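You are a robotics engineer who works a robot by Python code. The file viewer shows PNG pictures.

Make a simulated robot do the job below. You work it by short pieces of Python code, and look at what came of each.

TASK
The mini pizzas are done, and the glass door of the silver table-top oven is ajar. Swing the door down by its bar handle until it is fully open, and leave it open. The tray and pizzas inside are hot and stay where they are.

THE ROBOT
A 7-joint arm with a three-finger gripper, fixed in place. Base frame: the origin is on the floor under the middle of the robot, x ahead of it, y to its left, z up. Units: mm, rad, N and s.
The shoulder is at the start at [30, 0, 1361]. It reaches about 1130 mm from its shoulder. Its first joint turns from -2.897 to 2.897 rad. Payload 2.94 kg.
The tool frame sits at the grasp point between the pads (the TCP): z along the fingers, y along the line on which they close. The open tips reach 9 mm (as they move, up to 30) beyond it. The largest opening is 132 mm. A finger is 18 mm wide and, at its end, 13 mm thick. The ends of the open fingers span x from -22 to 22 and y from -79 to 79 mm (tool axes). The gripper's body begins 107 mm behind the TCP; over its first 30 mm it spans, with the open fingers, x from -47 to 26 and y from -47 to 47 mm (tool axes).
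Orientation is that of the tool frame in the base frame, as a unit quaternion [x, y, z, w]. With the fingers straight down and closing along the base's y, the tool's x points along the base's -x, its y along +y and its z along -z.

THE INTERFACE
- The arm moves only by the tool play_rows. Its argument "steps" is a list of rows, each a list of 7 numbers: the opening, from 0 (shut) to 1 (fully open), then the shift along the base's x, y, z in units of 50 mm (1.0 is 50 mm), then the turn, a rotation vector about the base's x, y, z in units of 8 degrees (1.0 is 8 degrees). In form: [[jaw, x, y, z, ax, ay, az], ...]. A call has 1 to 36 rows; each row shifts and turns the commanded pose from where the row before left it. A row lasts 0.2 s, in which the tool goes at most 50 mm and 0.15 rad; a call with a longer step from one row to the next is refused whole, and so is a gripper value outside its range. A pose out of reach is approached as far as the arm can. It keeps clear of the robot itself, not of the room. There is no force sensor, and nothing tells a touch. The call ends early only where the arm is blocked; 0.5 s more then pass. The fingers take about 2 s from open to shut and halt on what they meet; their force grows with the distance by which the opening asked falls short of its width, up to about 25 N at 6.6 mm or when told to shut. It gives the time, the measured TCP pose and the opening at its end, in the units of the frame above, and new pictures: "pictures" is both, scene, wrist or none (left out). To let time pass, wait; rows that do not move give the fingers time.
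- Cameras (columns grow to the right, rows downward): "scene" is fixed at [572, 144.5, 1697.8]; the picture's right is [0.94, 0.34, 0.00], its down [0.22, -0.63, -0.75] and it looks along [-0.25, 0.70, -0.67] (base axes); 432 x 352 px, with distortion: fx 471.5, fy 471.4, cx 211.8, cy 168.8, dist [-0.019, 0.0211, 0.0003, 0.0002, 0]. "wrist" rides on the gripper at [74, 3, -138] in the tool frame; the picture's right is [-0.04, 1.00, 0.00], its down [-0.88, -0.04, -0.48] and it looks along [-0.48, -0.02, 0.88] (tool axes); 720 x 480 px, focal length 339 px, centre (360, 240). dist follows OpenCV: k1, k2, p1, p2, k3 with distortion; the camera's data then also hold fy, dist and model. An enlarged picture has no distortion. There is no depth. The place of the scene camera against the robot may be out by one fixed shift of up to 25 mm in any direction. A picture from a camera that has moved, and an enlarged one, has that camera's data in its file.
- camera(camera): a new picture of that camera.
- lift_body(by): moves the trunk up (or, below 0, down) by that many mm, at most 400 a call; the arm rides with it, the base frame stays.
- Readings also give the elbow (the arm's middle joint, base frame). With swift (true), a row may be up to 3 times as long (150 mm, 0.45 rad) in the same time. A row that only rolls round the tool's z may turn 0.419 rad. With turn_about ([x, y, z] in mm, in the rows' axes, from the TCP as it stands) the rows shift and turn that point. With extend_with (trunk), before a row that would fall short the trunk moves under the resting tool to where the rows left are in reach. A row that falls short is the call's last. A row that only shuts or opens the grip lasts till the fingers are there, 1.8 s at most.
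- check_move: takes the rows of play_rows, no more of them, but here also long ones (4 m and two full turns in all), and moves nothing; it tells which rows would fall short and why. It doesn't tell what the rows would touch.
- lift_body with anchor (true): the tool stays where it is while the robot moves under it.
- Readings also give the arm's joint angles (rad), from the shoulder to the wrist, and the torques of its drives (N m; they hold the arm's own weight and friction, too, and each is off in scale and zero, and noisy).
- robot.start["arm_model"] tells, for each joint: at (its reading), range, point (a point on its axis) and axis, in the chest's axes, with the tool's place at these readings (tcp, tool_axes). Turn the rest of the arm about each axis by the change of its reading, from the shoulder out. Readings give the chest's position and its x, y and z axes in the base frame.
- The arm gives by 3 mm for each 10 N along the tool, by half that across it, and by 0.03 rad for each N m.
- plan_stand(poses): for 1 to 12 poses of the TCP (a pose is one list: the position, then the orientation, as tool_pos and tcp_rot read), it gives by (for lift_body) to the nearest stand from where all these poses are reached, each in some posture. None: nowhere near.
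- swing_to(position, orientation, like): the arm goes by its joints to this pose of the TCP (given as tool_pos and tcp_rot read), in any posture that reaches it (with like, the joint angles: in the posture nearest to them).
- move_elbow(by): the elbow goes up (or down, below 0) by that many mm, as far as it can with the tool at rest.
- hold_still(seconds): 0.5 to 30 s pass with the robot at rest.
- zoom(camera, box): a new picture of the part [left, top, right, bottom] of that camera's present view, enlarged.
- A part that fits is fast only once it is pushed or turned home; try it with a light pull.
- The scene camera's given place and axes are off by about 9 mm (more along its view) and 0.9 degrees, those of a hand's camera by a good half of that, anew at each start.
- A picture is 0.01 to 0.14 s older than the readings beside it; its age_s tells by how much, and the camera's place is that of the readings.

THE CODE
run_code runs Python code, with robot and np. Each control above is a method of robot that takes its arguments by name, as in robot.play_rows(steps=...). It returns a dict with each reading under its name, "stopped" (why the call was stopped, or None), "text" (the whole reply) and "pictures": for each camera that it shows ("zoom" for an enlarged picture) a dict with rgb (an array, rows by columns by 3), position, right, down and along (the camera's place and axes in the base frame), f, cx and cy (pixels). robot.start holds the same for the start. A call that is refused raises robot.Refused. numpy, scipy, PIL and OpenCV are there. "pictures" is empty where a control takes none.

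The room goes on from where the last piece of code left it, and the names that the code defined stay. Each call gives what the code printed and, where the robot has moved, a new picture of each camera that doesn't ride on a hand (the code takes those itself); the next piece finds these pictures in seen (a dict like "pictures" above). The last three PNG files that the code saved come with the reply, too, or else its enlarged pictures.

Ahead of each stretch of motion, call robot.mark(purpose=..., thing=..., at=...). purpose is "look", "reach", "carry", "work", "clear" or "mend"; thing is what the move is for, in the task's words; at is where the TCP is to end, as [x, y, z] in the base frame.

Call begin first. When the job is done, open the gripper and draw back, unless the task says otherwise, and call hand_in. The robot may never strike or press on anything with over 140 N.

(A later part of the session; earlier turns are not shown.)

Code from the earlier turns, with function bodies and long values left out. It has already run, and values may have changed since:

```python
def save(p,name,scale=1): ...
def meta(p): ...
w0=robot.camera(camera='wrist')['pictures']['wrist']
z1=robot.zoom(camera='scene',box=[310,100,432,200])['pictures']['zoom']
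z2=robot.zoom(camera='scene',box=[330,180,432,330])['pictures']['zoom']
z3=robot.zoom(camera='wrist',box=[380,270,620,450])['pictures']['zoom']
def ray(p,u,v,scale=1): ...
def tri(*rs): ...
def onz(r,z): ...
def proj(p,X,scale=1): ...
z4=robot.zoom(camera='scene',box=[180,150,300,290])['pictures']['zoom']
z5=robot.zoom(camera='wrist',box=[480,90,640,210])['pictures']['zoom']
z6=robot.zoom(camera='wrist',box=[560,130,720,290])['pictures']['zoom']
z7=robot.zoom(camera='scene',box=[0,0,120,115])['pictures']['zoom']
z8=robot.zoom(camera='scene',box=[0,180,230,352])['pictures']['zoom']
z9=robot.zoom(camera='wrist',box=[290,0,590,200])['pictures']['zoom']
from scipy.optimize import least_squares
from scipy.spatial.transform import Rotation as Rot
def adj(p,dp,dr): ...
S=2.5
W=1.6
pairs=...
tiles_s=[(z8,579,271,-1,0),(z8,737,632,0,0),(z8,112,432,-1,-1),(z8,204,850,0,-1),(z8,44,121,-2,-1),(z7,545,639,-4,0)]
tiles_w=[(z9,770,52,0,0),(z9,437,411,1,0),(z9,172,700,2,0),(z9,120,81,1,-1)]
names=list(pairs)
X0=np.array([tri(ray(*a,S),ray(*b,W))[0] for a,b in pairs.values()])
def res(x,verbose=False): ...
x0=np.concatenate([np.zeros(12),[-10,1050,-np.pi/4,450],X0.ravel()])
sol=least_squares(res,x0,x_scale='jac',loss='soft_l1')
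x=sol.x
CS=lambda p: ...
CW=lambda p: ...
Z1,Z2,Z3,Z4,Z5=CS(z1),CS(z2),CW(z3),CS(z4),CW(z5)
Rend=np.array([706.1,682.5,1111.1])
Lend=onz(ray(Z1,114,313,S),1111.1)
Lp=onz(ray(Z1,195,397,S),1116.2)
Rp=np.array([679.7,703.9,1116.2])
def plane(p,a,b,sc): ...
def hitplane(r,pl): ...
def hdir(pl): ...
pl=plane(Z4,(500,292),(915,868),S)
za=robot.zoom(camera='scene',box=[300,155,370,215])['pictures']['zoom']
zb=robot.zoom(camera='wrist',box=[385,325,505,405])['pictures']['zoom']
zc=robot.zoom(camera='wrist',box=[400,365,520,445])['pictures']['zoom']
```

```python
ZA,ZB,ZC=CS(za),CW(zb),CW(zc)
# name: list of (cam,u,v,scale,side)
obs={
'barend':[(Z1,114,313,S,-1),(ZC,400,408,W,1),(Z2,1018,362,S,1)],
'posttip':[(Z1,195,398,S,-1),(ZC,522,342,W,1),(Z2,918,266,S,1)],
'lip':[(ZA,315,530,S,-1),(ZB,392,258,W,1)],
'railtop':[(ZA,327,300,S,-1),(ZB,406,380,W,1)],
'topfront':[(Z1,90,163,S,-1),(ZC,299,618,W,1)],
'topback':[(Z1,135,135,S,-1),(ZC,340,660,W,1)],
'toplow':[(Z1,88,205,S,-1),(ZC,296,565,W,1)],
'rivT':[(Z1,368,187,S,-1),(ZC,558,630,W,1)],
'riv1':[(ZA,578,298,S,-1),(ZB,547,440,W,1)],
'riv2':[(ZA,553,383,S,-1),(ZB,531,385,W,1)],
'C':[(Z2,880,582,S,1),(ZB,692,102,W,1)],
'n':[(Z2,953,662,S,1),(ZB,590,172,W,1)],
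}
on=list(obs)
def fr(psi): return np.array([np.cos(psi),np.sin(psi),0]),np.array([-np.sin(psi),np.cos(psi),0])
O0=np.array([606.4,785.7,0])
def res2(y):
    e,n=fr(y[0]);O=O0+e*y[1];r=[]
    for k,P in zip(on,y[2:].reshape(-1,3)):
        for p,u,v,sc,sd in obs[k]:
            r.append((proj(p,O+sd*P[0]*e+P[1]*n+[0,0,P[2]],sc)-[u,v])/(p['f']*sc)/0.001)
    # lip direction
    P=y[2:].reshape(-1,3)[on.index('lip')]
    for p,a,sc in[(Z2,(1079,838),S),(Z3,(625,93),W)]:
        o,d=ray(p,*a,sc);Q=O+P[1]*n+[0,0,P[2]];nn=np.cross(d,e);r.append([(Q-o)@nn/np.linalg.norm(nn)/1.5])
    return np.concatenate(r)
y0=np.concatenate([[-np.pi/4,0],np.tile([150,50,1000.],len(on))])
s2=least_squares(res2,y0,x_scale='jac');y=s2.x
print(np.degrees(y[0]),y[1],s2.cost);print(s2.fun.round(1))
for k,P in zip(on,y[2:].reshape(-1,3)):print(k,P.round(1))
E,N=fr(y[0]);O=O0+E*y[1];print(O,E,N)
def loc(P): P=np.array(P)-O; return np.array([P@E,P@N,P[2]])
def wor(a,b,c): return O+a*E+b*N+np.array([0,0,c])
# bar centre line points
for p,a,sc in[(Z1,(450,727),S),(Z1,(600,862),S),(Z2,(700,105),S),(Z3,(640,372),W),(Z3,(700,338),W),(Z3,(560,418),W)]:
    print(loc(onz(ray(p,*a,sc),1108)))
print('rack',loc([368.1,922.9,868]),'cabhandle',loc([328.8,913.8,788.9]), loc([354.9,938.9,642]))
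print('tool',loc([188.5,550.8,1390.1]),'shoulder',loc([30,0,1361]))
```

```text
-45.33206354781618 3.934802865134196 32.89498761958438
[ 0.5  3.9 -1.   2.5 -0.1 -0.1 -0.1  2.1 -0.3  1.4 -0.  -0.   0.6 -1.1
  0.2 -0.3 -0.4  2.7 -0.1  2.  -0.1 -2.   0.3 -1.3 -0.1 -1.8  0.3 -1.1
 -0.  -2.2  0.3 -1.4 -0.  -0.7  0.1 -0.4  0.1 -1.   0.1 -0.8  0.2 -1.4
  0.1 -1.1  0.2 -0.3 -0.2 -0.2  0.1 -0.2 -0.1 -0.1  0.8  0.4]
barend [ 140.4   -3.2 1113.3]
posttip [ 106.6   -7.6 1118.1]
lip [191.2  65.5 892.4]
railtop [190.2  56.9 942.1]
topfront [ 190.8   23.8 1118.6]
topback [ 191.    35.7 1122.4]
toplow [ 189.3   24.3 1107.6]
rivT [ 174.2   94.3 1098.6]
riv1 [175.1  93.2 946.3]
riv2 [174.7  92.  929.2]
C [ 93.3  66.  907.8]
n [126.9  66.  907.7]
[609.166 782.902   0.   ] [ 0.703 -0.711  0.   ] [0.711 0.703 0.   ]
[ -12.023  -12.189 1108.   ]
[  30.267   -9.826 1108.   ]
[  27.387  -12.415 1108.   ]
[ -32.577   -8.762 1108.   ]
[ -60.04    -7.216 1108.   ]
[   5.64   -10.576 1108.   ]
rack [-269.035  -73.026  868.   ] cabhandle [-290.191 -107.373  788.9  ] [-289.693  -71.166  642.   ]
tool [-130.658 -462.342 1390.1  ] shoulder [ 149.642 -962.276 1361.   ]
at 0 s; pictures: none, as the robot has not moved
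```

```python
am=robot.start['arm_model']
def FK(q,st=robot.start,full=False):
    R=np.eye(3);t=np.zeros(3);pts=[]
    for i in range(7):
        p=np.array(am['point'][i]);a=np.array(am['axis'][i]);a=a/np.linalg.norm(a)
        pts.append(R@p+t)
        Ri=Rot.from_rotvec(a*(q[i]-am['at'][i])).as_matrix()
        t=R@(p-Ri@p)+t;R=R@Ri
    C=np.array(st['chest axes']).T;c=np.array(st['chest position'])
    P=c+C@(R@np.array(am['tcp'])+t);M=C@R@np.array(am['tool_axes']).T
    M=Rot.from_matrix(M).as_matrix()
    return (P,M,[c+C@p for p in pts]) if full else (P,M)
q0=np.array(robot.start['joint angles']);print(FK(q0))
def ori(phi):
    ph=np.radians(phi);z=N*np.cos(ph)+np.array([0,0,-np.sin(ph)]);x_=-E;return np.array([x_,np.cross(z,x_),z]).T
def IK(P,M,qi,q3=0.12):
    def f(q):
        p,m=FK(q);return np.concatenate([(p-P)/100,Rot.from_matrix(m@M.T).as_rotvec(),[0.05*(q[2]-q3)],0.002*(q-qi)])
    s=least_squares(f,qi);return s.x,np.abs(s.fun[:6]).max()
H=np.array([75,897.]);B=np.array([-12,1109.])
def barat(dth,H=H,B=B):
    a=np.radians(dth);v=B-H;return H+np.array([v[0]*np.cos(a)-v[1]*np.sin(a),v[0]*np.sin(a)+v[1]*np.cos(a)])
for ph0,ph1 in[(25,0),(30,0),(20,0)]:
    q=np.array([-0.95,0.8,0.12,1.3,0.3,-0.5,1.5]);print(ph0,ph1)
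    for back in(130,60):
        M=ori(ph0);q,e=IK(wor(0,*B)-M[:,2]*back,M,q);print('  pre',back,q.round(2),round(e,3))
    for d in np.linspace(0,79,6):
        M=ori(ph0+(ph1-ph0)*d/79);q,e=IK(wor(0,*barat(d))-M[:,2]*15,M,q);print('  ',d.round(),barat(d).round(),q.round(2),round(e,3))
r=robot.check_move(steps=[[0.3,1,1,-1,0,0,0]]);print({k:v for k,v in r.items()})
```

```text
(array([ 187.778,  542.818, 1394.431]), array([[-1.   , -0.   ,  0.001],
       [-0.   ,  1.   ,  0.004],
       [-0.001,  0.004, -1.   ]]))
25 0
  pre 130 [-1.03  0.81  0.12  1.69  0.38 -0.64  1.36] 0.0
  pre 60 [-1.    0.95  0.12  1.46  0.4  -0.55  1.32] 0.0
   0.0 [ -12. 1109.] [-0.99  1.05  0.12  1.29  0.43 -0.48  1.27] 0.0
   16.0 [ -66. 1077.] [-1.01  1.06  0.12  1.48  0.32 -0.75  1.41] 0.0
   32.0 [-110. 1032.] [-1.03  1.14  0.12  1.56  0.29 -1.    1.48] 0.0
   47.0 [-140.  976.] [-1.05  1.28  0.12  1.54  0.28 -1.21  1.51] 0.0
   63.0 [-153.  915.] [-1.06  1.46  0.12  1.41  0.28 -1.34  1.53] 0.0
   79.0 [-150.  852.] [-1.06  1.67  0.12  1.16  0.28 -1.39  1.52] 0.0
30 0
  pre 130 [-1.02  0.78  0.12  1.65  0.46 -0.48  1.28] 0.0
  pre 60 [-1.    0.93  0.12  1.42  0.5  -0.41  1.22] 0.0
   0.0 [ -12. 1109.] [-0.99  1.03  0.12  1.25  0.55 -0.35  1.15] 0.0
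   16.0 [ -66. 1077.] [-1.01  1.03  0.12  1.47  0.35 -0.65  1.38] 0.0
   32.0 [-110. 1032.] [-1.03  1.11  0.12  1.57  0.3  -0.93  1.47] 0.0
   47.0 [-140.  976.] [-1.05  1.26  0.12  1.55  0.29 -1.16  1.51] 0.0
   63.0 [-153.  915.] [-1.06  1.45  0.12  1.42  0.28 -1.32  1.53] 0.0
   79.0 [-150.  852.] [-1.06  1.67  0.12  1.16  0.28 -1.39  1.52] 0.0
20 0
  pre 130 [-1.03  0.86  0.12  1.71  0.34 -0.79  1.41] 0.0
  pre 60 [-1.01  0.98  0.12  1.48  0.35 -0.68  1.38] 0.0
   0.0 [ -12. 1109.] [-0.99  1.07  0.12  1.3   0.36 -0.6   1.34] 0.0
   16.0 [ -66. 1077.] [-1.02  1.08  0.12  1.48  0.3  -0.85  1.43] 0.0
   32.0 [-110. 1032.] [-1.03  1.17  0.12  1.55  0.29 -1.07  1.48] 0.0
   47.0 [-140.  976.] [-1.05  1.3   0.12  1.53  0.28 -1.25  1.52] 0.0
   63.0 [-153.  915.] [-1.06  1.47  0.12  1.4   0.28 -1.36  1.53] 0.0
   79.0 [-150.  852.] [-1.06  1.67  0.12  1.16  0.28 -1.39  1.52] 0.0
{'stopped': None, 'text': 'every row is in reach', 'every row is in reach': '', 'pictures': {}}
at 0 s; pictures: scene
```

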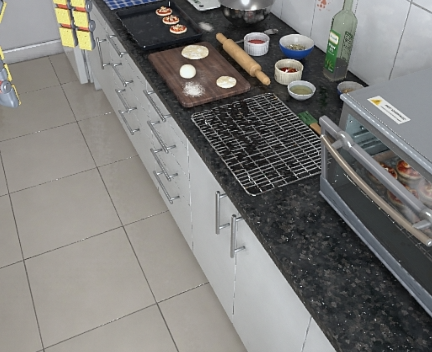

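```python
M0=ori(25);Ppre=wor(0,*B)-M0[:,2]*150
qpre,e=IK(Ppre,M0,np.array([-1.03,0.81,0.12,1.69,0.38,-0.64,1.36]));print(Ppre,loc(Ppre),qpre,e)
for s in np.linspace(0,1,11):
    P,M,pts=FK(q0+(qpre-q0)*s,full=True);print(round(s,1),loc(P).round(),loc(pts[5]).round(),loc(pts[3]).round())
print(robot.plan_stand(poses=[list(wor(0,*barat(d))-ori(25-25*d/79)[:,2]*15)+list(Rot.from_matrix(ori(25-25*d/79)).as_quat()) for d in (0,20,40,60,79)])['text'])
```

```text
[ 503.948  678.896 1172.393] [  -0.    -147.946 1172.393] [-1.036  0.775  0.12   1.748  0.385 -0.66   1.371] 1.5784872533510414e-07
0.0 [-125. -468. 1394.] [-125. -469. 1662.] [  70. -818. 1775.]
0.1 [-141. -426. 1359.] [-119. -451. 1625.] [  63. -796. 1766.]
0.2 [-152. -384. 1327.] [-111. -434. 1588.] [  57. -774. 1755.]
0.3 [-156. -343. 1299.] [-101. -420. 1549.] [  53. -753. 1743.]
0.4 [-154. -304. 1273.] [ -90. -408. 1511.] [  50. -732. 1730.]
0.5 [-145. -266. 1250.] [ -77. -398. 1473.] [  49. -711. 1715.]
0.6 [-128. -232. 1229.] [ -63. -392. 1435.] [  48. -690. 1700.]
0.7 [-105. -202. 1211.] [ -48. -387. 1397.] [  49. -671. 1683.]
0.8 [ -75. -177. 1196.] [ -33. -386. 1359.] [  52. -652. 1666.]
0.9 [ -39. -159. 1183.] [ -17. -387. 1322.] [  55. -634. 1648.]
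1.0 [  -0. -148. 1172.] [   0. -391. 1286.] [  59. -617. 1628.]
by: -100.0
at 0 s; pictures: scene
```

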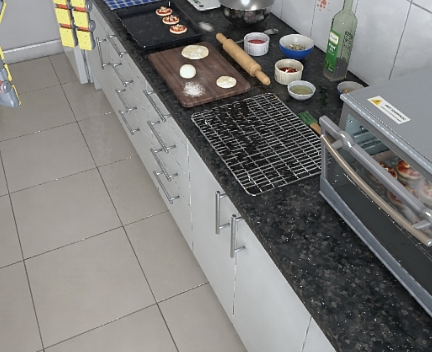

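```python
def pose(d,ph,back=15): 
    M=ori(ph);return list(wor(0,*barat(d))-M[:,2]*back)+list(Rot.from_matrix(M).as_quat())
for d in (0,20,40,60,70,79,85):
    print(d,[(ph,robot.plan_stand(poses=[pose(d,ph)])['text']) for ph in (25-25*d/79,25-15*d/79,25-30*d/79)])
print(robot.plan_stand(poses=[pose(79,0,100)])['text'],robot.plan_stand(poses=[pose(0,25,150)])['text'])
```

```text
0 [(25.0, 'by: -100.0'), (25.0, 'by: -100.0'), (25.0, 'by: -100.0')]
20 [(18.67088607594937, 'by: 0.0'), (21.20253164556962, 'by: 0.0'), (17.405063291139243, 'by: 0.0')]
40 [(12.341772151898734, 'by: 0.0'), (17.405063291139243, 'by: 0.0'), (9.810126582278482, 'by: 0.0')]
60 [(6.0126582278481, 'by: 0.0'), (13.60759493670886, 'by: 0.0'), (2.215189873417721, 'by: 0.0')]
70 [(2.848101265822784, 'by: -100.0'), (11.708860759493671, 'by: 0.0'), (-1.5822784810126578, 'by: -100.0')]
79 [(0.0, 'by: -100.0'), (10.0, 'by: -100.0'), (-5.0, 'by: -200.0')]
85 [(-1.8987341772151893, 'by: -200.0'), (8.860759493670887, 'by: -100.0'), (-7.278481012658226, 'by: -200.0')]
by: 0.0 by: 0.0
at 0 s; pictures: scene
```

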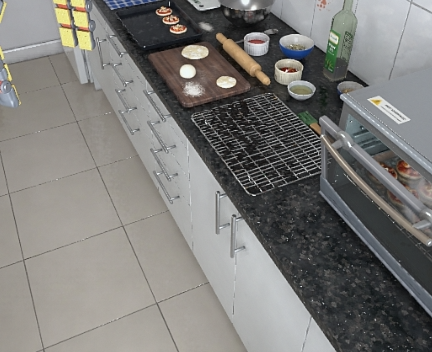

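```python
def mkrows(P0,M0_,wps):
    rows=[];P=np.array(P0,float);M=M0_
    for j,Pn,Mn in wps:
        rows.append([float(j)]+list((np.array(Pn)-P)/50)+list(np.degrees(Rot.from_matrix(Mn@M.T).as_rotvec())/8));P=np.array(Pn);M=Mn
    return [[float(v) for v in r] for r in rows]
Pc=np.array(robot.start['tool_pos']);Mc=Rot.from_quat(robot.start['tcp_rot']).as_matrix()
wps=[(1,*FK(q0+(qpre-q0)*s)) for s in np.linspace(0,1,15)[1:]]
wps+= [(0.3,wor(0,*B)-M0[:,2]*b,M0) for b in(100,50,15)]
for d in np.linspace(0,85,13)[1:]:
    M=ori(25-25*d/79);wps.append((0.1,wor(0,*barat(d))-M[:,2]*15,M))
rows=mkrows(Pc,Mc,wps);print(len(rows))
print(robot.check_move(steps=rows)['text'])
for d,ph in[(0,25),(79,0),(85,-2)]:
    M=ori(ph);print(d,robot.check_move(steps=mkrows(Pc,Mc,[(1,wor(0,*barat(d))-M[:,2]*15,M)]))['text'])
```

```text
29
every row is in reach
0 would fall short: row 1 (row 1: joint 4, 7 at its end (1 is at the shoulder); short by 24.0 mm and 0.087 rad; another posture of the arm reaches the last pose; with extend_with the robot looks for a place from which the rows are in reach)
79 would fall short: row 1 (row 1: joint 3, 7 at its end (1 is at the shoulder); short by 315.0 mm and 0.873 rad; another posture of the arm reaches the last pose; with extend_with the robot looks for a place from which the rows are in reach)
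85 would fall short: row 1 (row 1: joint 3, 7 at its end (1 is at the shoulder); short by 335.0 mm and 0.908 rad; another posture of the arm reaches the last pose; with extend_with the robot looks for a place from which the rows are in reach)
at 0 s; pictures: scene
```

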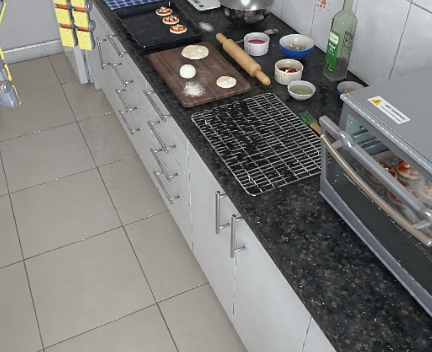

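```python
Pst=wor(0,*B)-M0[:,2]*80
qst,_=IK(Pst,M0,qpre);qc,_=IK(wor(0,*B)-M0[:,2]*190,M0,qpre)
off=Pc-FK(q0)[0]
wps=[];n=20
for i in range(1,n+1):
    t=i/n;s=0.5*(3*t*t-2*t**3)+0.5*t; s=s**1.35
    q=(1-s)**2*q0+2*s*(1-s)*qc+s*s*qst;P,M=FK(q)
    wps.append((max(0.28,1-0.72*t/0.75),P+off*(1-t),M))
wps[-1]=(0.28,Pst,M0)
rows=mkrows(Pc,Mc,wps);A=np.array(rows)
print(np.linalg.norm(A[:,1:4],axis=1)*50,np.radians(np.linalg.norm(A[:,4:],axis=1)*8))
print([loc(w[1]).round() for w in wps])
ext=[(0.28,wor(0,*B)-M0[:,2]*15,M0)]
for d in np.linspace(0,85,13)[1:]:
    M=ori(25-25*d/79);ext.append((0.1,wor(0,*barat(d))-M[:,2]*15,M))
ck=robot.check_move(steps=mkrows(Pc,Mc,wps+ext))['text'];print(ck)
ok=ck=='every row is in reach' and (np.linalg.norm(A[:,1:4],axis=1)<=1).all() and (np.radians(np.linalg.norm(A[:,4:],axis=1)*8)<=0.15).all()
def show(r): print({k:v for k,v in r.items() if k not in('pictures','text')}); print('local',loc(r['tool_pos']).round(1))
if ok:
    robot.mark(purpose='reach',thing='bar handle of the oven door',at=[float(v) for v in Pst])
    r=robot.play_rows(steps=rows,pictures='both');show(r);r1=r
    w1=r['pictures']['wrist'];save(w1,'w1.png',1.5)
```

```text
[ 8.778 17.157 23.95  29.528 33.672 36.324 37.642 37.918 37.438 36.354
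 34.669 32.33  29.353 25.881 22.164 18.502 15.155 12.269  9.822  7.644] [0.027 0.042 0.06  0.076 0.091 0.104 0.113 0.118 0.12  0.117 0.11  0.1
 0.088 0.074 0.058 0.043 0.03  0.018 0.008 0.002]
[array([-133., -456., 1384.]), array([-138., -444., 1373.]), array([-144., -427., 1358.]), array([-151., -405., 1339.]), array([-156., -379., 1319.]), array([-159., -349., 1297.]), array([-158., -318., 1277.]), array([-152., -286., 1257.]), array([-140., -255., 1240.]), array([-125., -226., 1224.]), array([-106., -201., 1210.]), array([ -85., -179., 1198.]), array([ -65., -160., 1188.]), array([ -47., -144., 1179.]), array([ -31., -131., 1171.]), array([ -19., -119., 1163.]), array([ -10., -108., 1157.]), array([  -4.,  -99., 1151.]), array([  -1.,  -91., 1146.]), array([  -0.,  -85., 1143.])]
every row is in reach
{'stopped': None, 'clock': 5.5, 'tool_pos': [547.4, 721.3, 1143.0], 'tcp_rot': [0.323, 0.78, 0.494, 0.208], 'grip_width': 37.1, 'joint angles': [-1.011, 0.787, 0.403, 1.372, 0.387, -0.585, 1.339], 'joint torques': [-1.2, -39.83, -24.64, -11.47, 0.02, -2.42, 0.21], 'elbow': [234.8, 322.3, 1586.2], "joints allow a turn about the tool's z of": [1.571, -4.363], 'trunk travel left (down, up)': [-425.0, 115.0], 'chest position': [5.6, 8.1, 1383.4], 'chest axes': [[1.0, 0.0, -0.0038], [0.0, 1.0, -0.0059], [0.0038, 0.0059, 1.0]]}
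local [   0.4  -87.2 1143. ]
at 6 s; pictures: scene, w1.png
```

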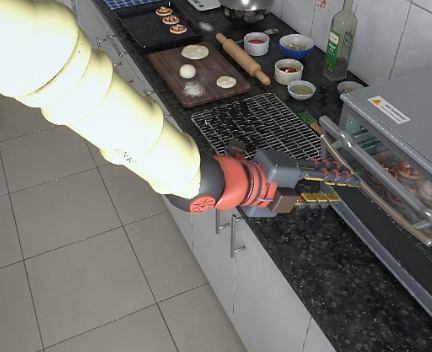

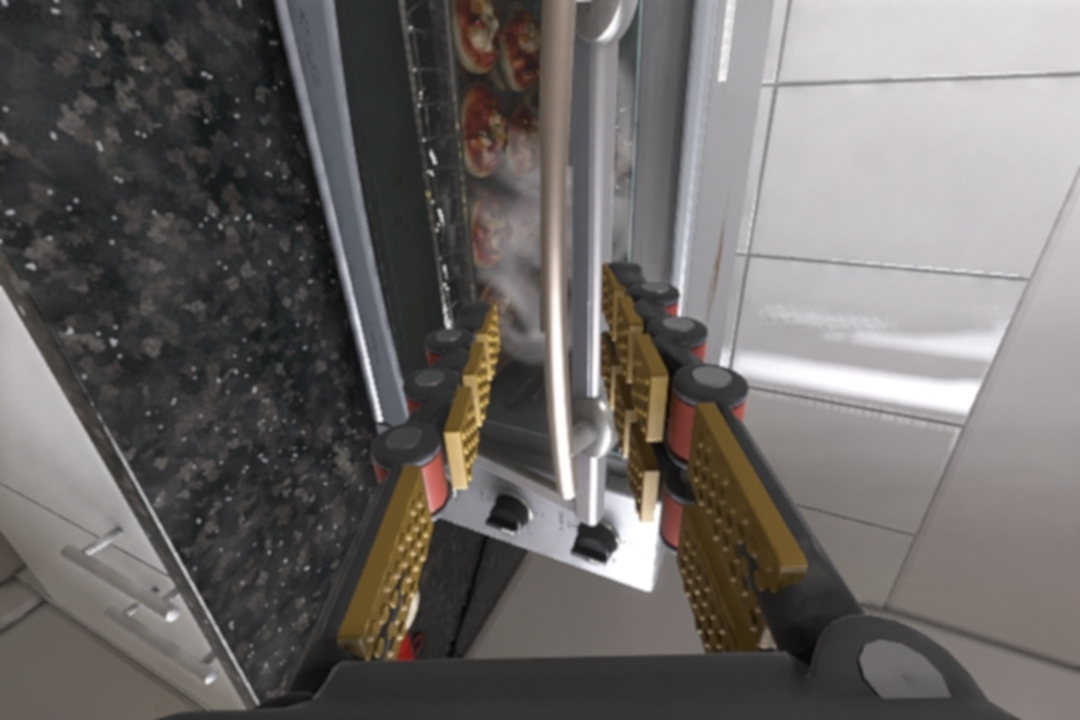

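```python
print(meta(w1))
y1=robot.zoom(camera='wrist',box=[230,230,470,390])['pictures']['zoom']; save(y1,'y1.png',1.6)
y2=robot.zoom(camera='wrist',box=[160,0,490,220])['pictures']['zoom']; save(y2,'y2.png',1.6)
y3=robot.zoom(camera='scene',box=[280,130,400,230])['pictures']['zoom']; save(y3,'y3.png',2.5)
print(meta(y1),meta(y2),meta(y3))
```

```text
{'position': array([ 408.6,  688. , 1204.4]), 'right': array([0.33 , 0.271, 0.904]), 'down': array([ 0.299, -0.939,  0.172]), 'along': array([ 0.895,  0.214, -0.391]), 'f': 339.3, 'cx': 360.0, 'cy': 240.0, 'age_s': 0.087}
{'position': array([ 408.6,  688. , 1204.4]), 'right': array([0.33 , 0.271, 0.904]), 'down': array([ 0.299, -0.939,  0.172]), 'along': array([ 0.895,  0.214, -0.391]), 'f': 1017.9, 'cx': 390.0, 'cy': 30.0, 'age_s': 0.087} {'position': array([ 408.6,  688. , 1204.4]), 'right': array([0.33 , 0.271, 0.904]), 'down': array([ 0.299, -0.939,  0.172]), 'along': array([ 0.895,  0.214, -0.391]), 'f': 740.3, 'cx': 436.4, 'cy': 523.6, 'age_s': 0.087} {'position': array([ 572. ,  144.5, 1697.8]), 'right': array([0.942, 0.336, 0.   ]), 'down': array([ 0.224, -0.627, -0.746]), 'along': array([-0.251,  0.703, -0.666]), 'f': 1642.8, 'cx': -231.6, 'cy': 135.5, 'age_s': 0.07}
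at 6 s; pictures: y1.png, y2.png, y3.png
```

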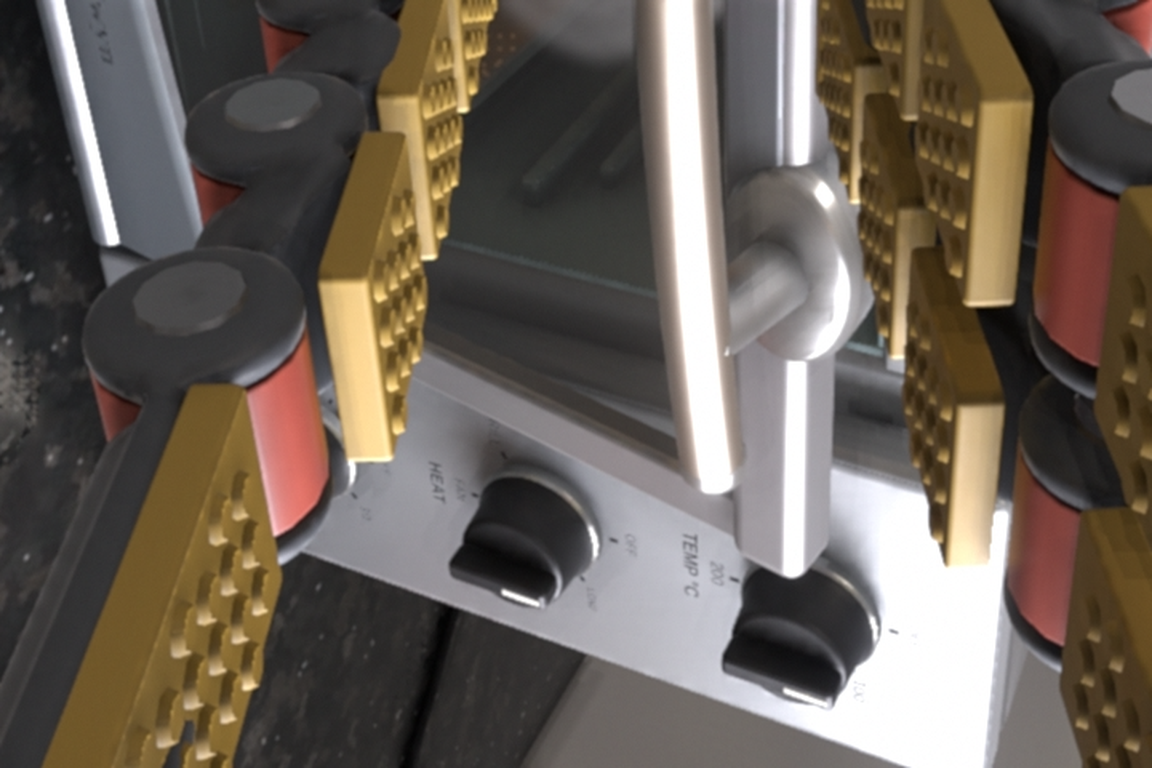

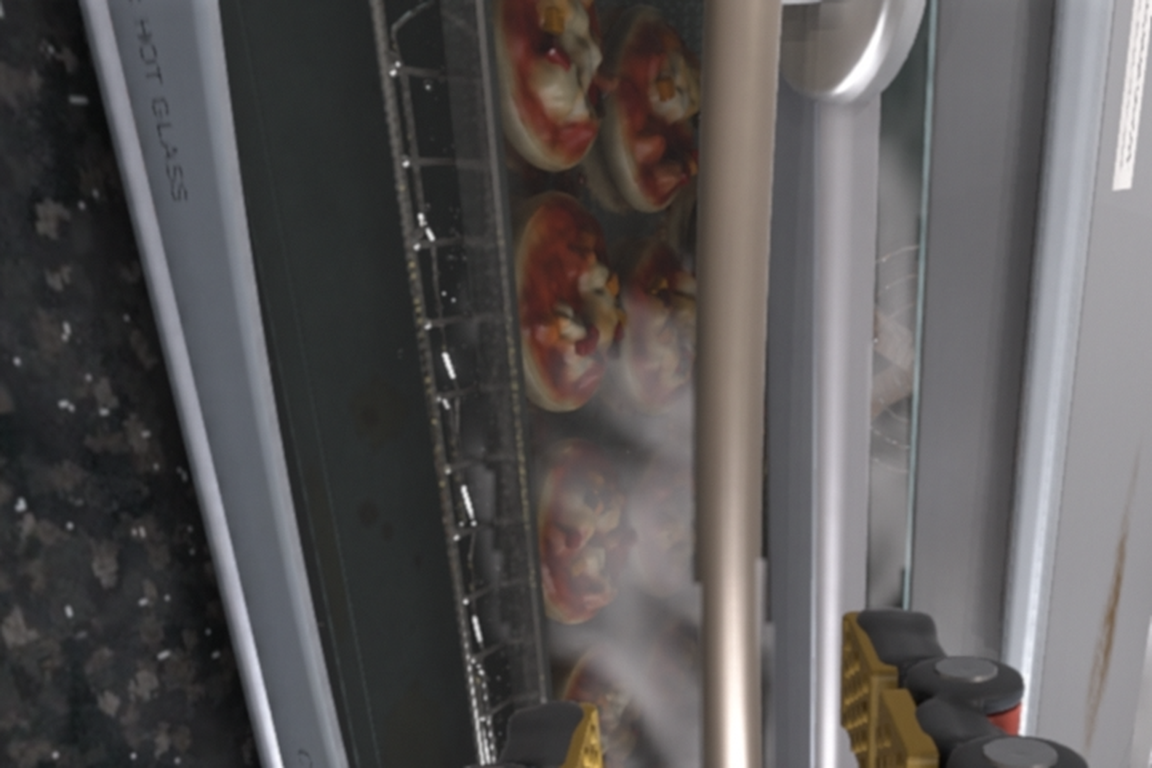

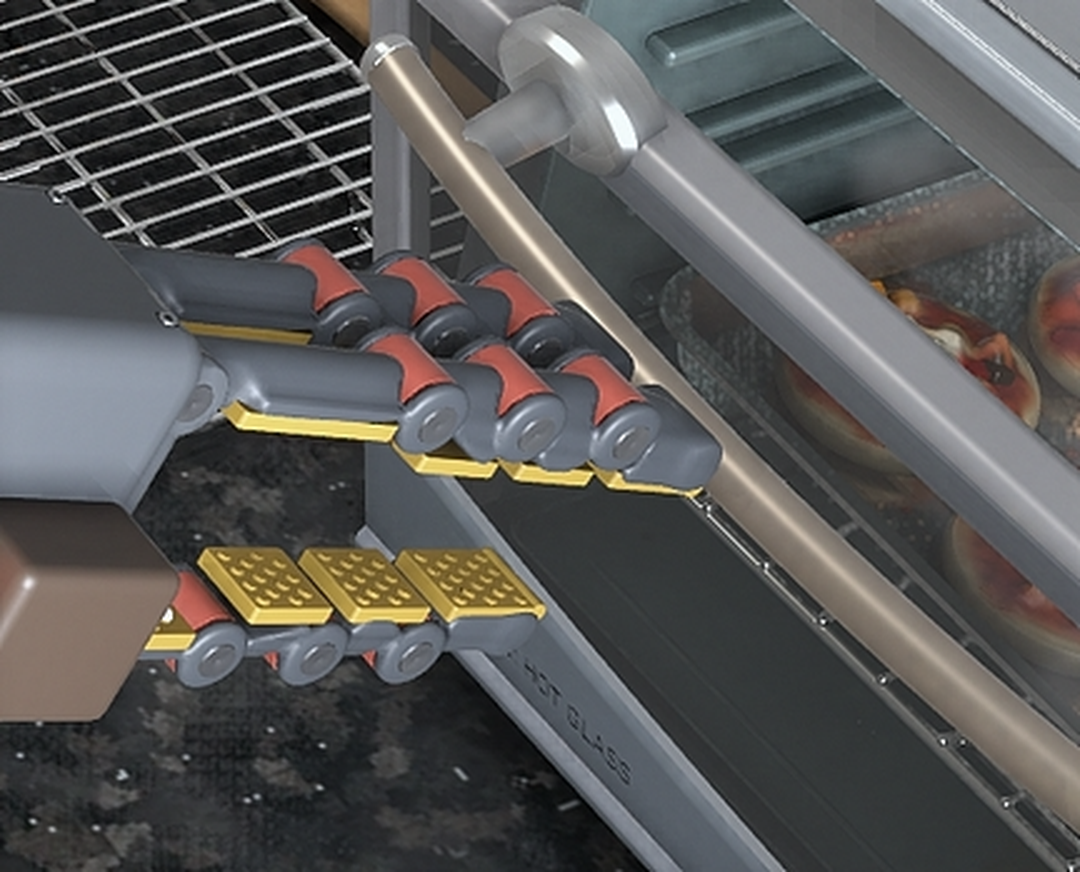

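```python
def camR(p): return np.array([p['right'],p['down'],p['along']],float).T
Rw0=camR(w0)
def adjw(p,wp,wr):
    T=camR(p)@Rw0.T; return adj(p,T@wp,T@wr)
def toolframe(r): return np.array(r['tool_pos'],float),Rot.from_quat(r['tcp_rot']).as_matrix()
# tool axes from the finer camera data
Tct=Rw0.T@Rot.from_quat(robot.start['tcp_rot']).as_matrix()
P1=np.array(r1['tool_pos']);M1=camR(w1)@Tct
sym={
'barend':[('s',z1,114,313,-1,3),('w',zc,400,408,1,2),('s',z2,1018,362,1,1),('w',y1,712,478,1,3)],
'posttip':[('s',z1,195,398,-1,2),('w',zc,522,342,1,1),('s',z2,918,266,1,1),('w',y1,728,352,1,2)],
'lip':[('s',za,315,530,-1,1),('w',zb,392,258,1,1),('w',y1,108,245,1,2)],
'railtop':[('s',za,327,300,-1,2),('w',zb,406,380,1,2)],
'topfront':[('s',z1,90,163,-1,2),('w',zc,299,618,1,2),('w',y1,793,573,1,3)],
'topback':[('s',z1,135,135,-1,2),('w',zc,340,660,1,2),('w',y1,828,545,1,3)],
'toplow':[('s',z1,88,205,-1,2),('w',zc,296,565,1,2),('w',y1,742,552,1,3)],
'rivT':[('s',z1,368,187,-1,1),('w',zc,558,630,1,1)],
'riv1':[('s',za,578,298,-1,1),('w',zb,547,440,1,1)],
'C':[('s',z2,880,582,1,1),('w',zb,692,102,1,1),('w',y2,306,760,1,2)],
'n':[('s',z2,953,662,1,1),('w',zb,590,172,1,1),('w',y1,105,55,1,2)],
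'H':[('s',y3,535,678,-1,1),('w',y2,145,26,-1,1.5)],
'S':[('s',y3,622,770,-1,1),('w',y2,180,193,-1,1.5)],
'off':[('w',zc,187,533,1,1),('w',y1,613,540,1,1)],
'low':[('w',zc,122,527,1,1),('w',y1,582,577,1,2)],
}
sn=list(sym);nx=len(x)
def cam(k,p,v): return adj(p,v[0:3],v[3:6]) if k=='s' else adjw(p,v[6:9],v[9:12])
def res3(v):
    r=[res(v[:nx])];psi,de=v[nx:nx+2];e,n=fr(psi);Oo=O0+e*de
    ex=v[nx+2:nx+8];r+=[ex[:3]/1.5,ex[3:]/0.003]
    for k,P in zip(sn,v[nx+8:].reshape(-1,3)):
        for c,p,u,vv,sd,sg in sym[k]:
            q=cam(c,p,v);sc=S if c=='s' else W
            if c=='w' and p['position'][0]>300:q=adj(q,ex[:3],ex[3:])
            r.append((proj(q,Oo+sd*P[0]*e+P[1]*n+[0,0,P[2]],sc)-[u,vv])/(p['f']*sc)/(0.001*sg))
    return np.concatenate(r)
d0=dict(zip(on,y[2:].reshape(-1,3)))
v0=np.concatenate([x,y[:2],np.zeros(6)]+[d0.get(k,np.array([150,66,950.])) for k in sn])
s3=least_squares(res3,v0,x_scale='jac',loss='soft_l1');v=s3.x
print(s3.cost,v[:3],np.degrees(v[3:6]),v[6:9],np.degrees(v[9:12]),'yaw',np.degrees(v[nx]),v[nx+1],v[nx+2:nx+8])
print(s3.fun[len(res(x)):].round(1))
E,N=fr(v[nx]);O=O0+E*v[nx+1];print(O,E,N)
G=dict(zip(sn,v[nx+8:].reshape(-1,3)))
for k in sn:print(k,G[k].round(1))
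CS=lambda p:cam('s',p,v);CW=lambda p:adj(cam('w',p,v),v[nx+2:nx+5],v[nx+5:nx+8])
Y1,Y2,Y3=CW(y1),CW(y2),CS(y3)
# bar centre: scene rays against wrist-1 planes
pl=plane(Y2,(731,420),(730,740),W)
for a in[(720,455),(800,545),(900,648),(1000,738)]:print('bar',loc(hitplane(ray(Y3,*a,S),pl)).round(1))
print('bar diam',np.linalg.norm(wor(-30,-12,1109)-Y2['position'])*np.arccos(ray(Y2,700,600,W)[1]@ray(Y2,760,600,W)[1]))
T=tri(ray(Y3,495,551,S),ray(Y2,595,707,W));print('lower tip',T,M1.T@(T[0]-P1))
print('upper tip',M1.T@(hitplane(ray(Y3,700,492,S),(P1+M1[:,0]*-22,M1[:,0]))-P1),M1.T@(hitplane(ray(Y2,848,617,W),(P1+M1[:,0]*22,M1[:,0]))-P1))
for nm,a in[('tip',(543,612)),('d0',(430,618)),('m1',(428,620)),('m0',(330,622)),('p0',(232,622)),('kn',(412,657)),('knb',(405,682)),('tipb',(520,648))]:print(nm,M1.T@(hitplane(ray(Y3,*a,S),(P1+M1[:,0]*-9,M1[:,0]))-P1))
print('tcp',loc(P1))
```

```text
20.064254040314623 [-22.309  -1.445 -15.74 ] [-0.776 -0.015 -0.038] [-3.521 -2.923  4.758] [0.027 0.01  0.194] yaw -45.064062036093375 5.9574962825723485 [-0.488 -0.171 -0.107 -0.003  0.001  0.001]
[-0.3 -0.1 -0.1 -1.   0.2  0.4  0.3  2.  -0.6  0.8 -0.3  0.5  0.7 -0.6
  0.4  2.2 -0.1  0.1 -0.1  0.4  0.4  0.  -0.4 -0.4  0.  -0.  -0.1 -0.4
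 -0.1  2.  -0.1  0.9  0.3 -0.6  0.4 -0.3 -0.2  0.3  0.  -0.5  0.2 -0.3
 -0.1  0.1  0.3 -0.6  0.  -0.5  0.   0.1 -0.  -0.   0.  -0.   0.  -0.4
  0.  -0.3  0.2 -0.3 -0.2 -0.  -0.3  0.   0.  -0.  -0.2 -0.3  0.4 -0.
  0.5 -1.7 -0.4  0.2  0.1 -0.1 -0.1  0.  -0.  -0.   0.  -0.   0.1  0.1
 -0.2  0.1]
[610.608 781.483   0.   ] [ 0.706 -0.708  0.   ] [0.708 0.706 0.   ]
barend [ 140.2   -0.9 1112.8]
posttip [ 106.    -4.8 1117.4]
lip [189.9  65.3 895. ]
railtop [191.2  60.5 940.3]
topfront [ 191.5   27.3 1118.5]
topback [ 191.3   38.2 1122.9]
toplow [ 191.2   28.7 1106.4]
rivT [ 174.9   97.5 1098.8]
riv1 [175.7  96.2 945.9]
C [ 93.1  68.7 907.5]
n [126.8  68.5 907. ]
H [124.5  73.9 900.9]
S [ 84.4  69.  905.9]
off [ 250.6   72.3 1051.2]
low [ 269.5   72.5 1040.4]
bar [ -13.2  -10.4 1111. ]
bar [  13.9  -12.6 1111.2]
bar [  43.5  -12.8 1110.4]
bar [  68.3   -9.5 1108.3]
bar diam 11.389972609073384
lower tip (array([ 555.9,  740.5, 1112.7]), [0.5, 0.5]) [  7.787 -19.093  30.557]
upper tip [-22.006  19.5    31.085] [22.006 20.2   27.96 ]
tip [ -9.002 -20.846  30.268]
d0 [ -9.002 -22.941   0.105]
m1 [ -9.002 -23.438  -0.082]
m0 [ -9.002 -24.41  -25.797]
p0 [ -9.002 -24.876 -50.902]
kn [ -9.002 -32.606   2.159]
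knb [ -9.002 -38.869   4.74 ]
tipb [ -9.002 -29.961  30.599]
tcp [  -2.042  -87.253 1143.   ]
at 6 s; pictures: none, as the robot has not moved
```

```python
B=np.array([-11.5,1110.5]);M0=ori(25)
Pg=wor(0,*B)-M0[:,2]*16
print('bar in tool now',M1.T@(wor(0,*B)-P1), 'ori err',np.degrees(Rot.from_matrix(M0@M1.T).as_rotvec()))
wps=[(0.28,P1+(Pg-P1)*s,M1) for s in(0.15,0.42,0.7,0.9,1.0)]
robot.mark(purpose='reach',thing='bar handle of the oven door',at=[float(a) for a in Pg])
r=robot.play_rows(steps=mkrows(P1,M1,wps),pictures='both');show(r);r2=r
w2=r['pictures']['wrist'];save(w2,'w2.png',1.5)
P2=np.array(r['tool_pos']);M2=camR(w2)@Tct;print('target',loc(Pg),'bar in tool',M2.T@(wor(0,*B)-P2))
y4=robot.zoom(camera='scene',box=[310,130,430,230])['pictures']['zoom']; save(y4,'y4.png',2.5)
```

```text
bar in tool now [-1.552  2.793 82.393] ori err [0.245 0.015 0.291]
{'stopped': None, 'clock': 7.0, 'tool_pos': [593.3, 764.9, 1117.9], 'tcp_rot': [0.325, 0.779, 0.494, 0.208], 'grip_width': 37.1, 'joint angles': [-0.99, 0.962, 0.328, 1.171, 0.419, -0.485, 1.283], 'joint torques': [-0.94, -44.02, -26.37, -11.94, -0.16, -2.41, 0.3], 'elbow': [256.2, 340.9, 1534.1], "joints allow a turn about the tool's z of": [1.745, -4.189], 'trunk travel left (down, up)': [-440.0, 100.0], 'chest position': [5.2, 10.9, 1384.0], 'chest axes': [[1.0, 0.0, -0.0043], [0.0, 1.0, -0.0065], [0.0043, 0.0065, 1.0]]}
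local [  -0.5  -24.  1117.9]
target [  -0.     -26.001 1117.262] bar in tool [-0.381 -1.411 14.431]
at 7 s; pictures: scene, w2.png, y4.png
```

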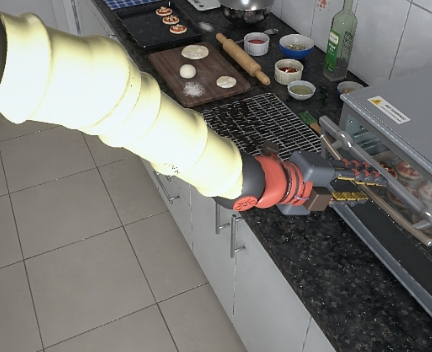

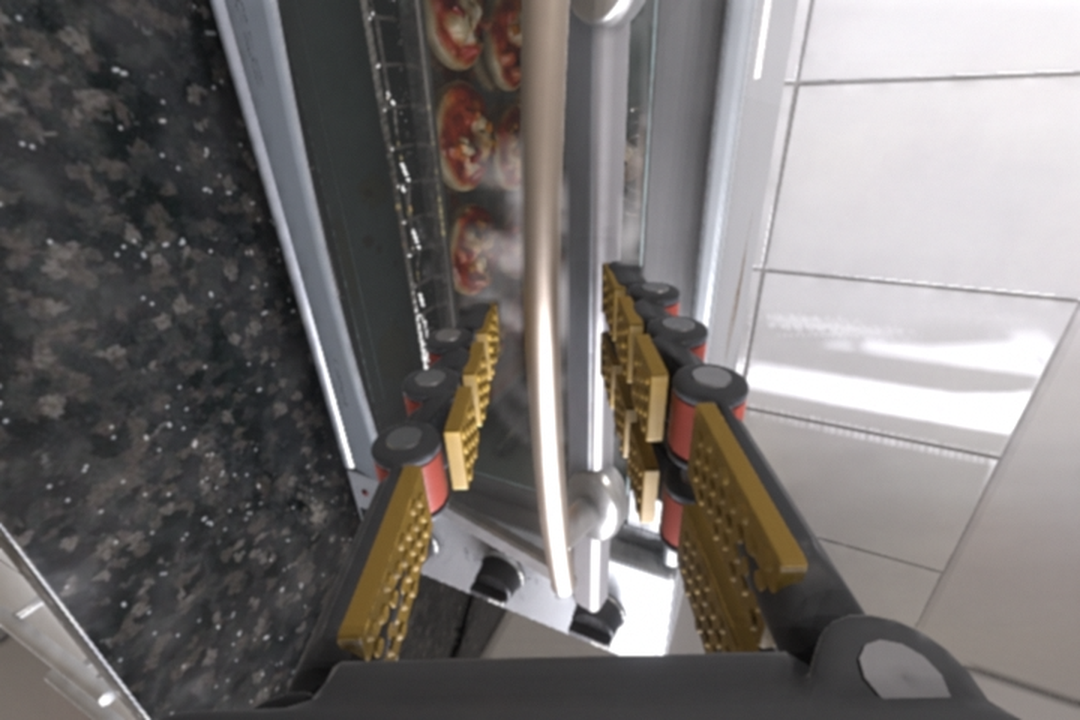

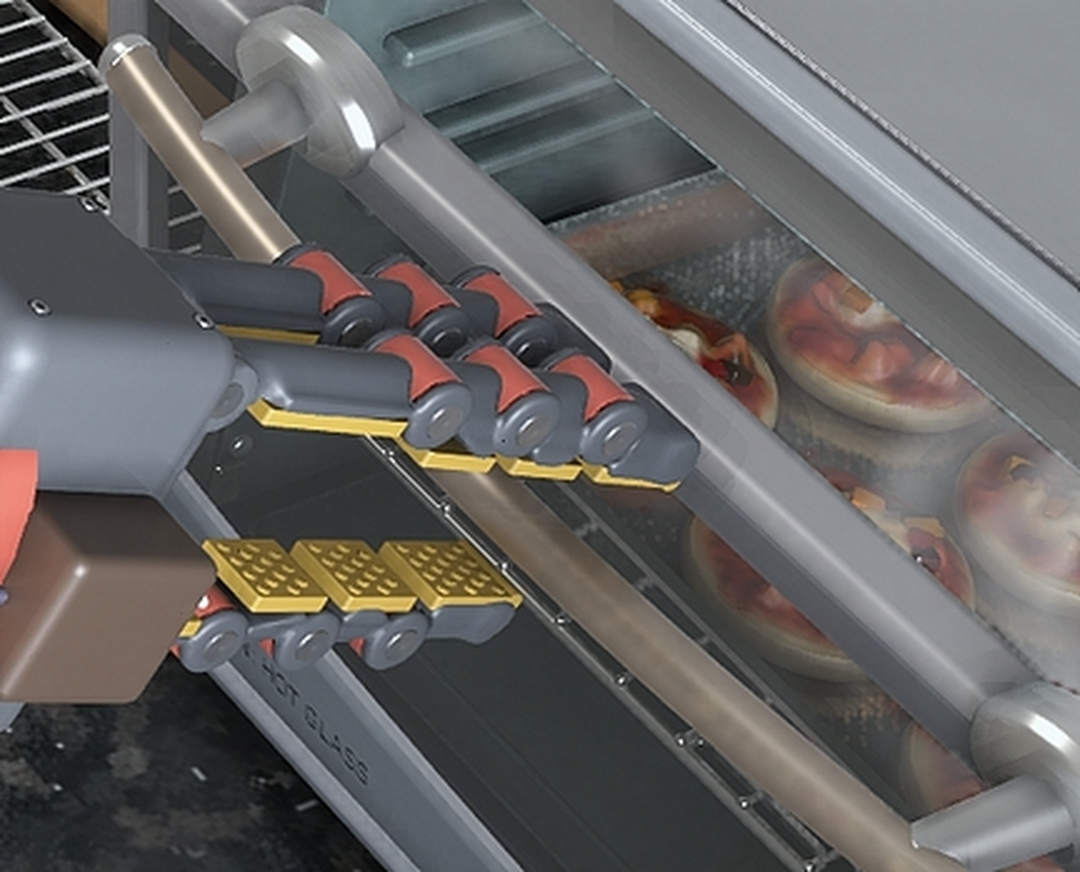

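```python
Pg2=P2-M2[:,1]*1.5
robot.mark(purpose='reach',thing='bar handle of the oven door',at=[float(a) for a in Pg2])
r=robot.play_rows(steps=mkrows(P2,M2,[(0.2,Pg2,M2),(0.05,Pg2,M2)]),pictures='both');show(r);r3=r
w3=r['pictures']['wrist']
P3=np.array(r['tool_pos']);M3=camR(w3)@Tct;print('bar in tool',M3.T@(wor(0,*B)-P3))
y5=robot.zoom(camera='scene',box=[310,130,430,230])['pictures']['zoom']; save(y5,'y5.png',2.5)
y6=robot.zoom(camera='wrist',box=[210,150,570,440])['pictures']['zoom']; save(y6,'y6.png',1.6)
```

```text
{'stopped': None, 'clock': 8.6, 'tool_pos': [593.6, 762.3, 1116.0], 'tcp_rot': [0.326, 0.777, 0.496, 0.209], 'grip_width': 12.4, 'joint angles': [-0.99, 0.962, 0.333, 1.171, 0.414, -0.497, 1.293], 'joint torques': [-1.13, -42.34, -25.72, -12.35, -0.29, -2.09, 0.12], 'elbow': [255.5, 343.3, 1532.6], "joints allow a turn about the tool's z of": [1.745, -4.189], 'trunk travel left (down, up)': [-448.0, 92.0], 'chest position': [5.1, 10.5, 1384.0], 'chest axes': [[1.0, -0.0001, -0.0042], [0.0001, 1.0, -0.0062], [0.0042, 0.0062, 1.0]]}
local [   1.6  -25.6 1116. ]
bar in tool [ 1.646  0.914 15.088]
at 9 s; pictures: scene, y5.png, y6.png
```

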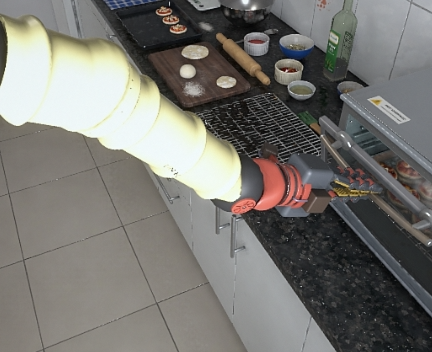

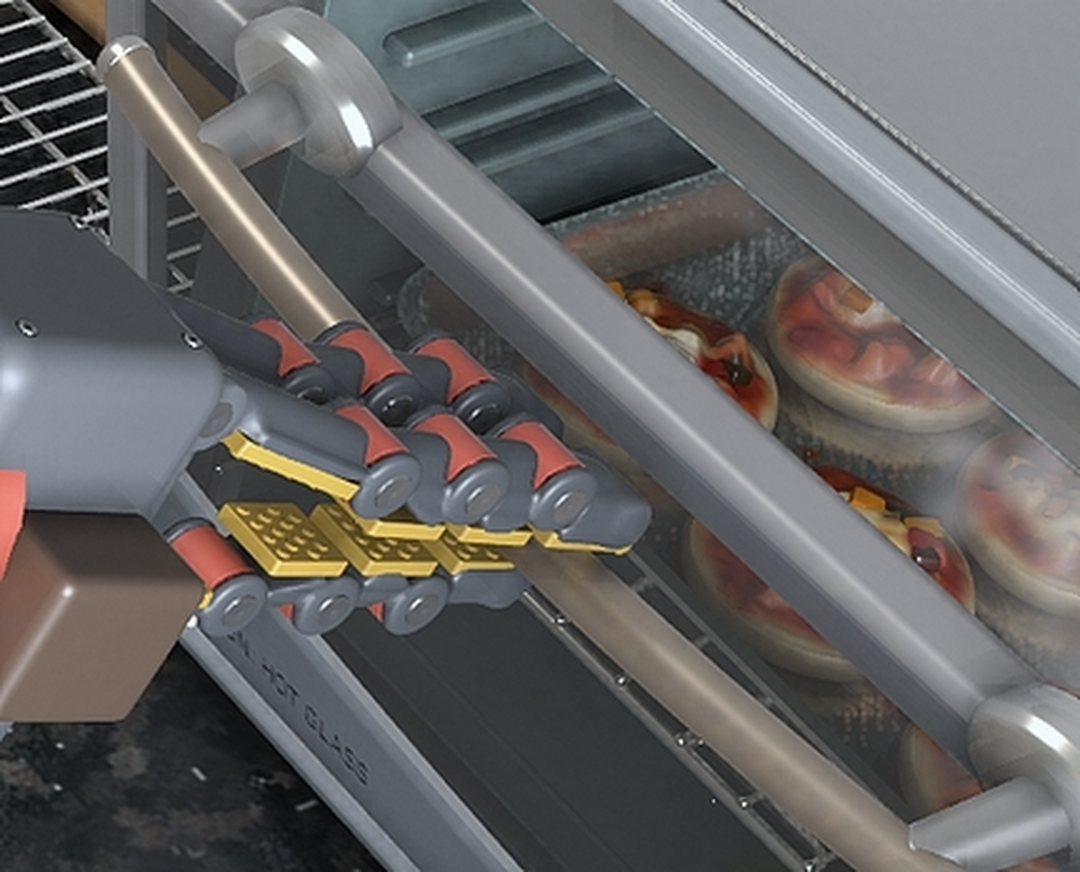

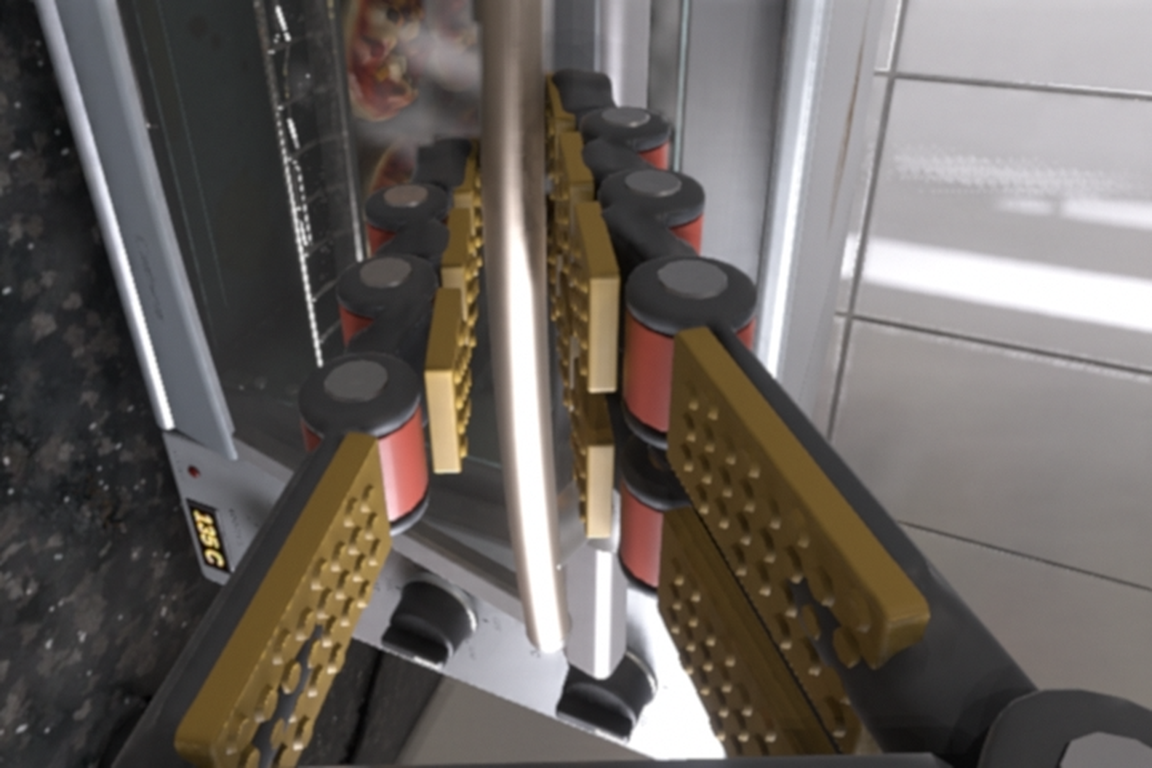

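```python
H=np.array([73,894.])
bt=M3.T@(wor(0,*B)-P3)
def tp(d,H_=None,B_=None):
    dphi=-25*d/79
    M=Rot.from_rotvec(E*np.radians(-dphi)).as_matrix()@M3
    b=barat(d,H if H_ is None else H_,B if B_ is None else B_)
    return wor(0,*b)-M@bt,M
print(np.degrees(np.arcsin(-tp(79)[1][2,2])),loc(tp(0)[0]),loc(tp(79)[0]))
ds=[1,3,6,10,14,18,22,26,30,33.5,36,37]
rows=mkrows(P3,M3,[(0.05,*tp(d)) for d in ds])
print(robot.check_move(steps=mkrows(P3,M3,[(0.05,*tp(d)) for d in np.linspace(4,84,21)]))['text'])
robot.mark(purpose='work',thing='glass door of the oven, by its bar handle',at=[float(a) for a in tp(37)[0]])
r=robot.play_rows(steps=rows,pictures='both');show(r);r4=r;print('aim',loc(tp(37)[0]))
w4=r['pictures']['wrist'];save(w4,'w4.png',1.5)
P4=np.array(r['tool_pos']);M4=camR(w4)@Tct;print('ori err',np.degrees(Rot.from_matrix(M4@tp(37)[1].T).as_rotvec()))
y7=robot.zoom(camera='scene',box=[230,130,432,293])['pictures']['zoom']; save(y7,'y7.png',2.5)
```

```text
-0.18902900646922122 [   1.567  -25.589 1115.999] [   1.567 -170.739  851.392]
every row is in reach
{'stopped': None, 'clock': 11.5, 'tool_pos': [512.0, 681.9, 1018.7], 'tcp_rot': [0.303, 0.721, 0.575, 0.24], 'grip_width': 12.6, 'joint angles': [-1.035, 0.993, 0.569, 1.283, 0.288, -1.066, 1.489], 'joint torques': [-3.78, -39.16, -21.13, -7.51, -0.28, -2.71, 0.07], 'elbow': [240.8, 353.4, 1466.5], "joints allow a turn about the tool's z of": [1.571, -4.363], 'trunk travel left (down, up)': [-448.0, 92.0], 'chest position': [5.5, 10.4, 1384.0], 'chest axes': [[1.0, -0.0001, -0.0045], [0.0, 1.0, -0.0062], [0.0045, 0.0062, 1.0]]}
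local [   0.8 -140.1 1018.7]
aim [   1.567 -139.69  1018.577]
ori err [ 0.28  -0.178 -0.051]
at 11 s; pictures: scene, w4.png, y7.png
```

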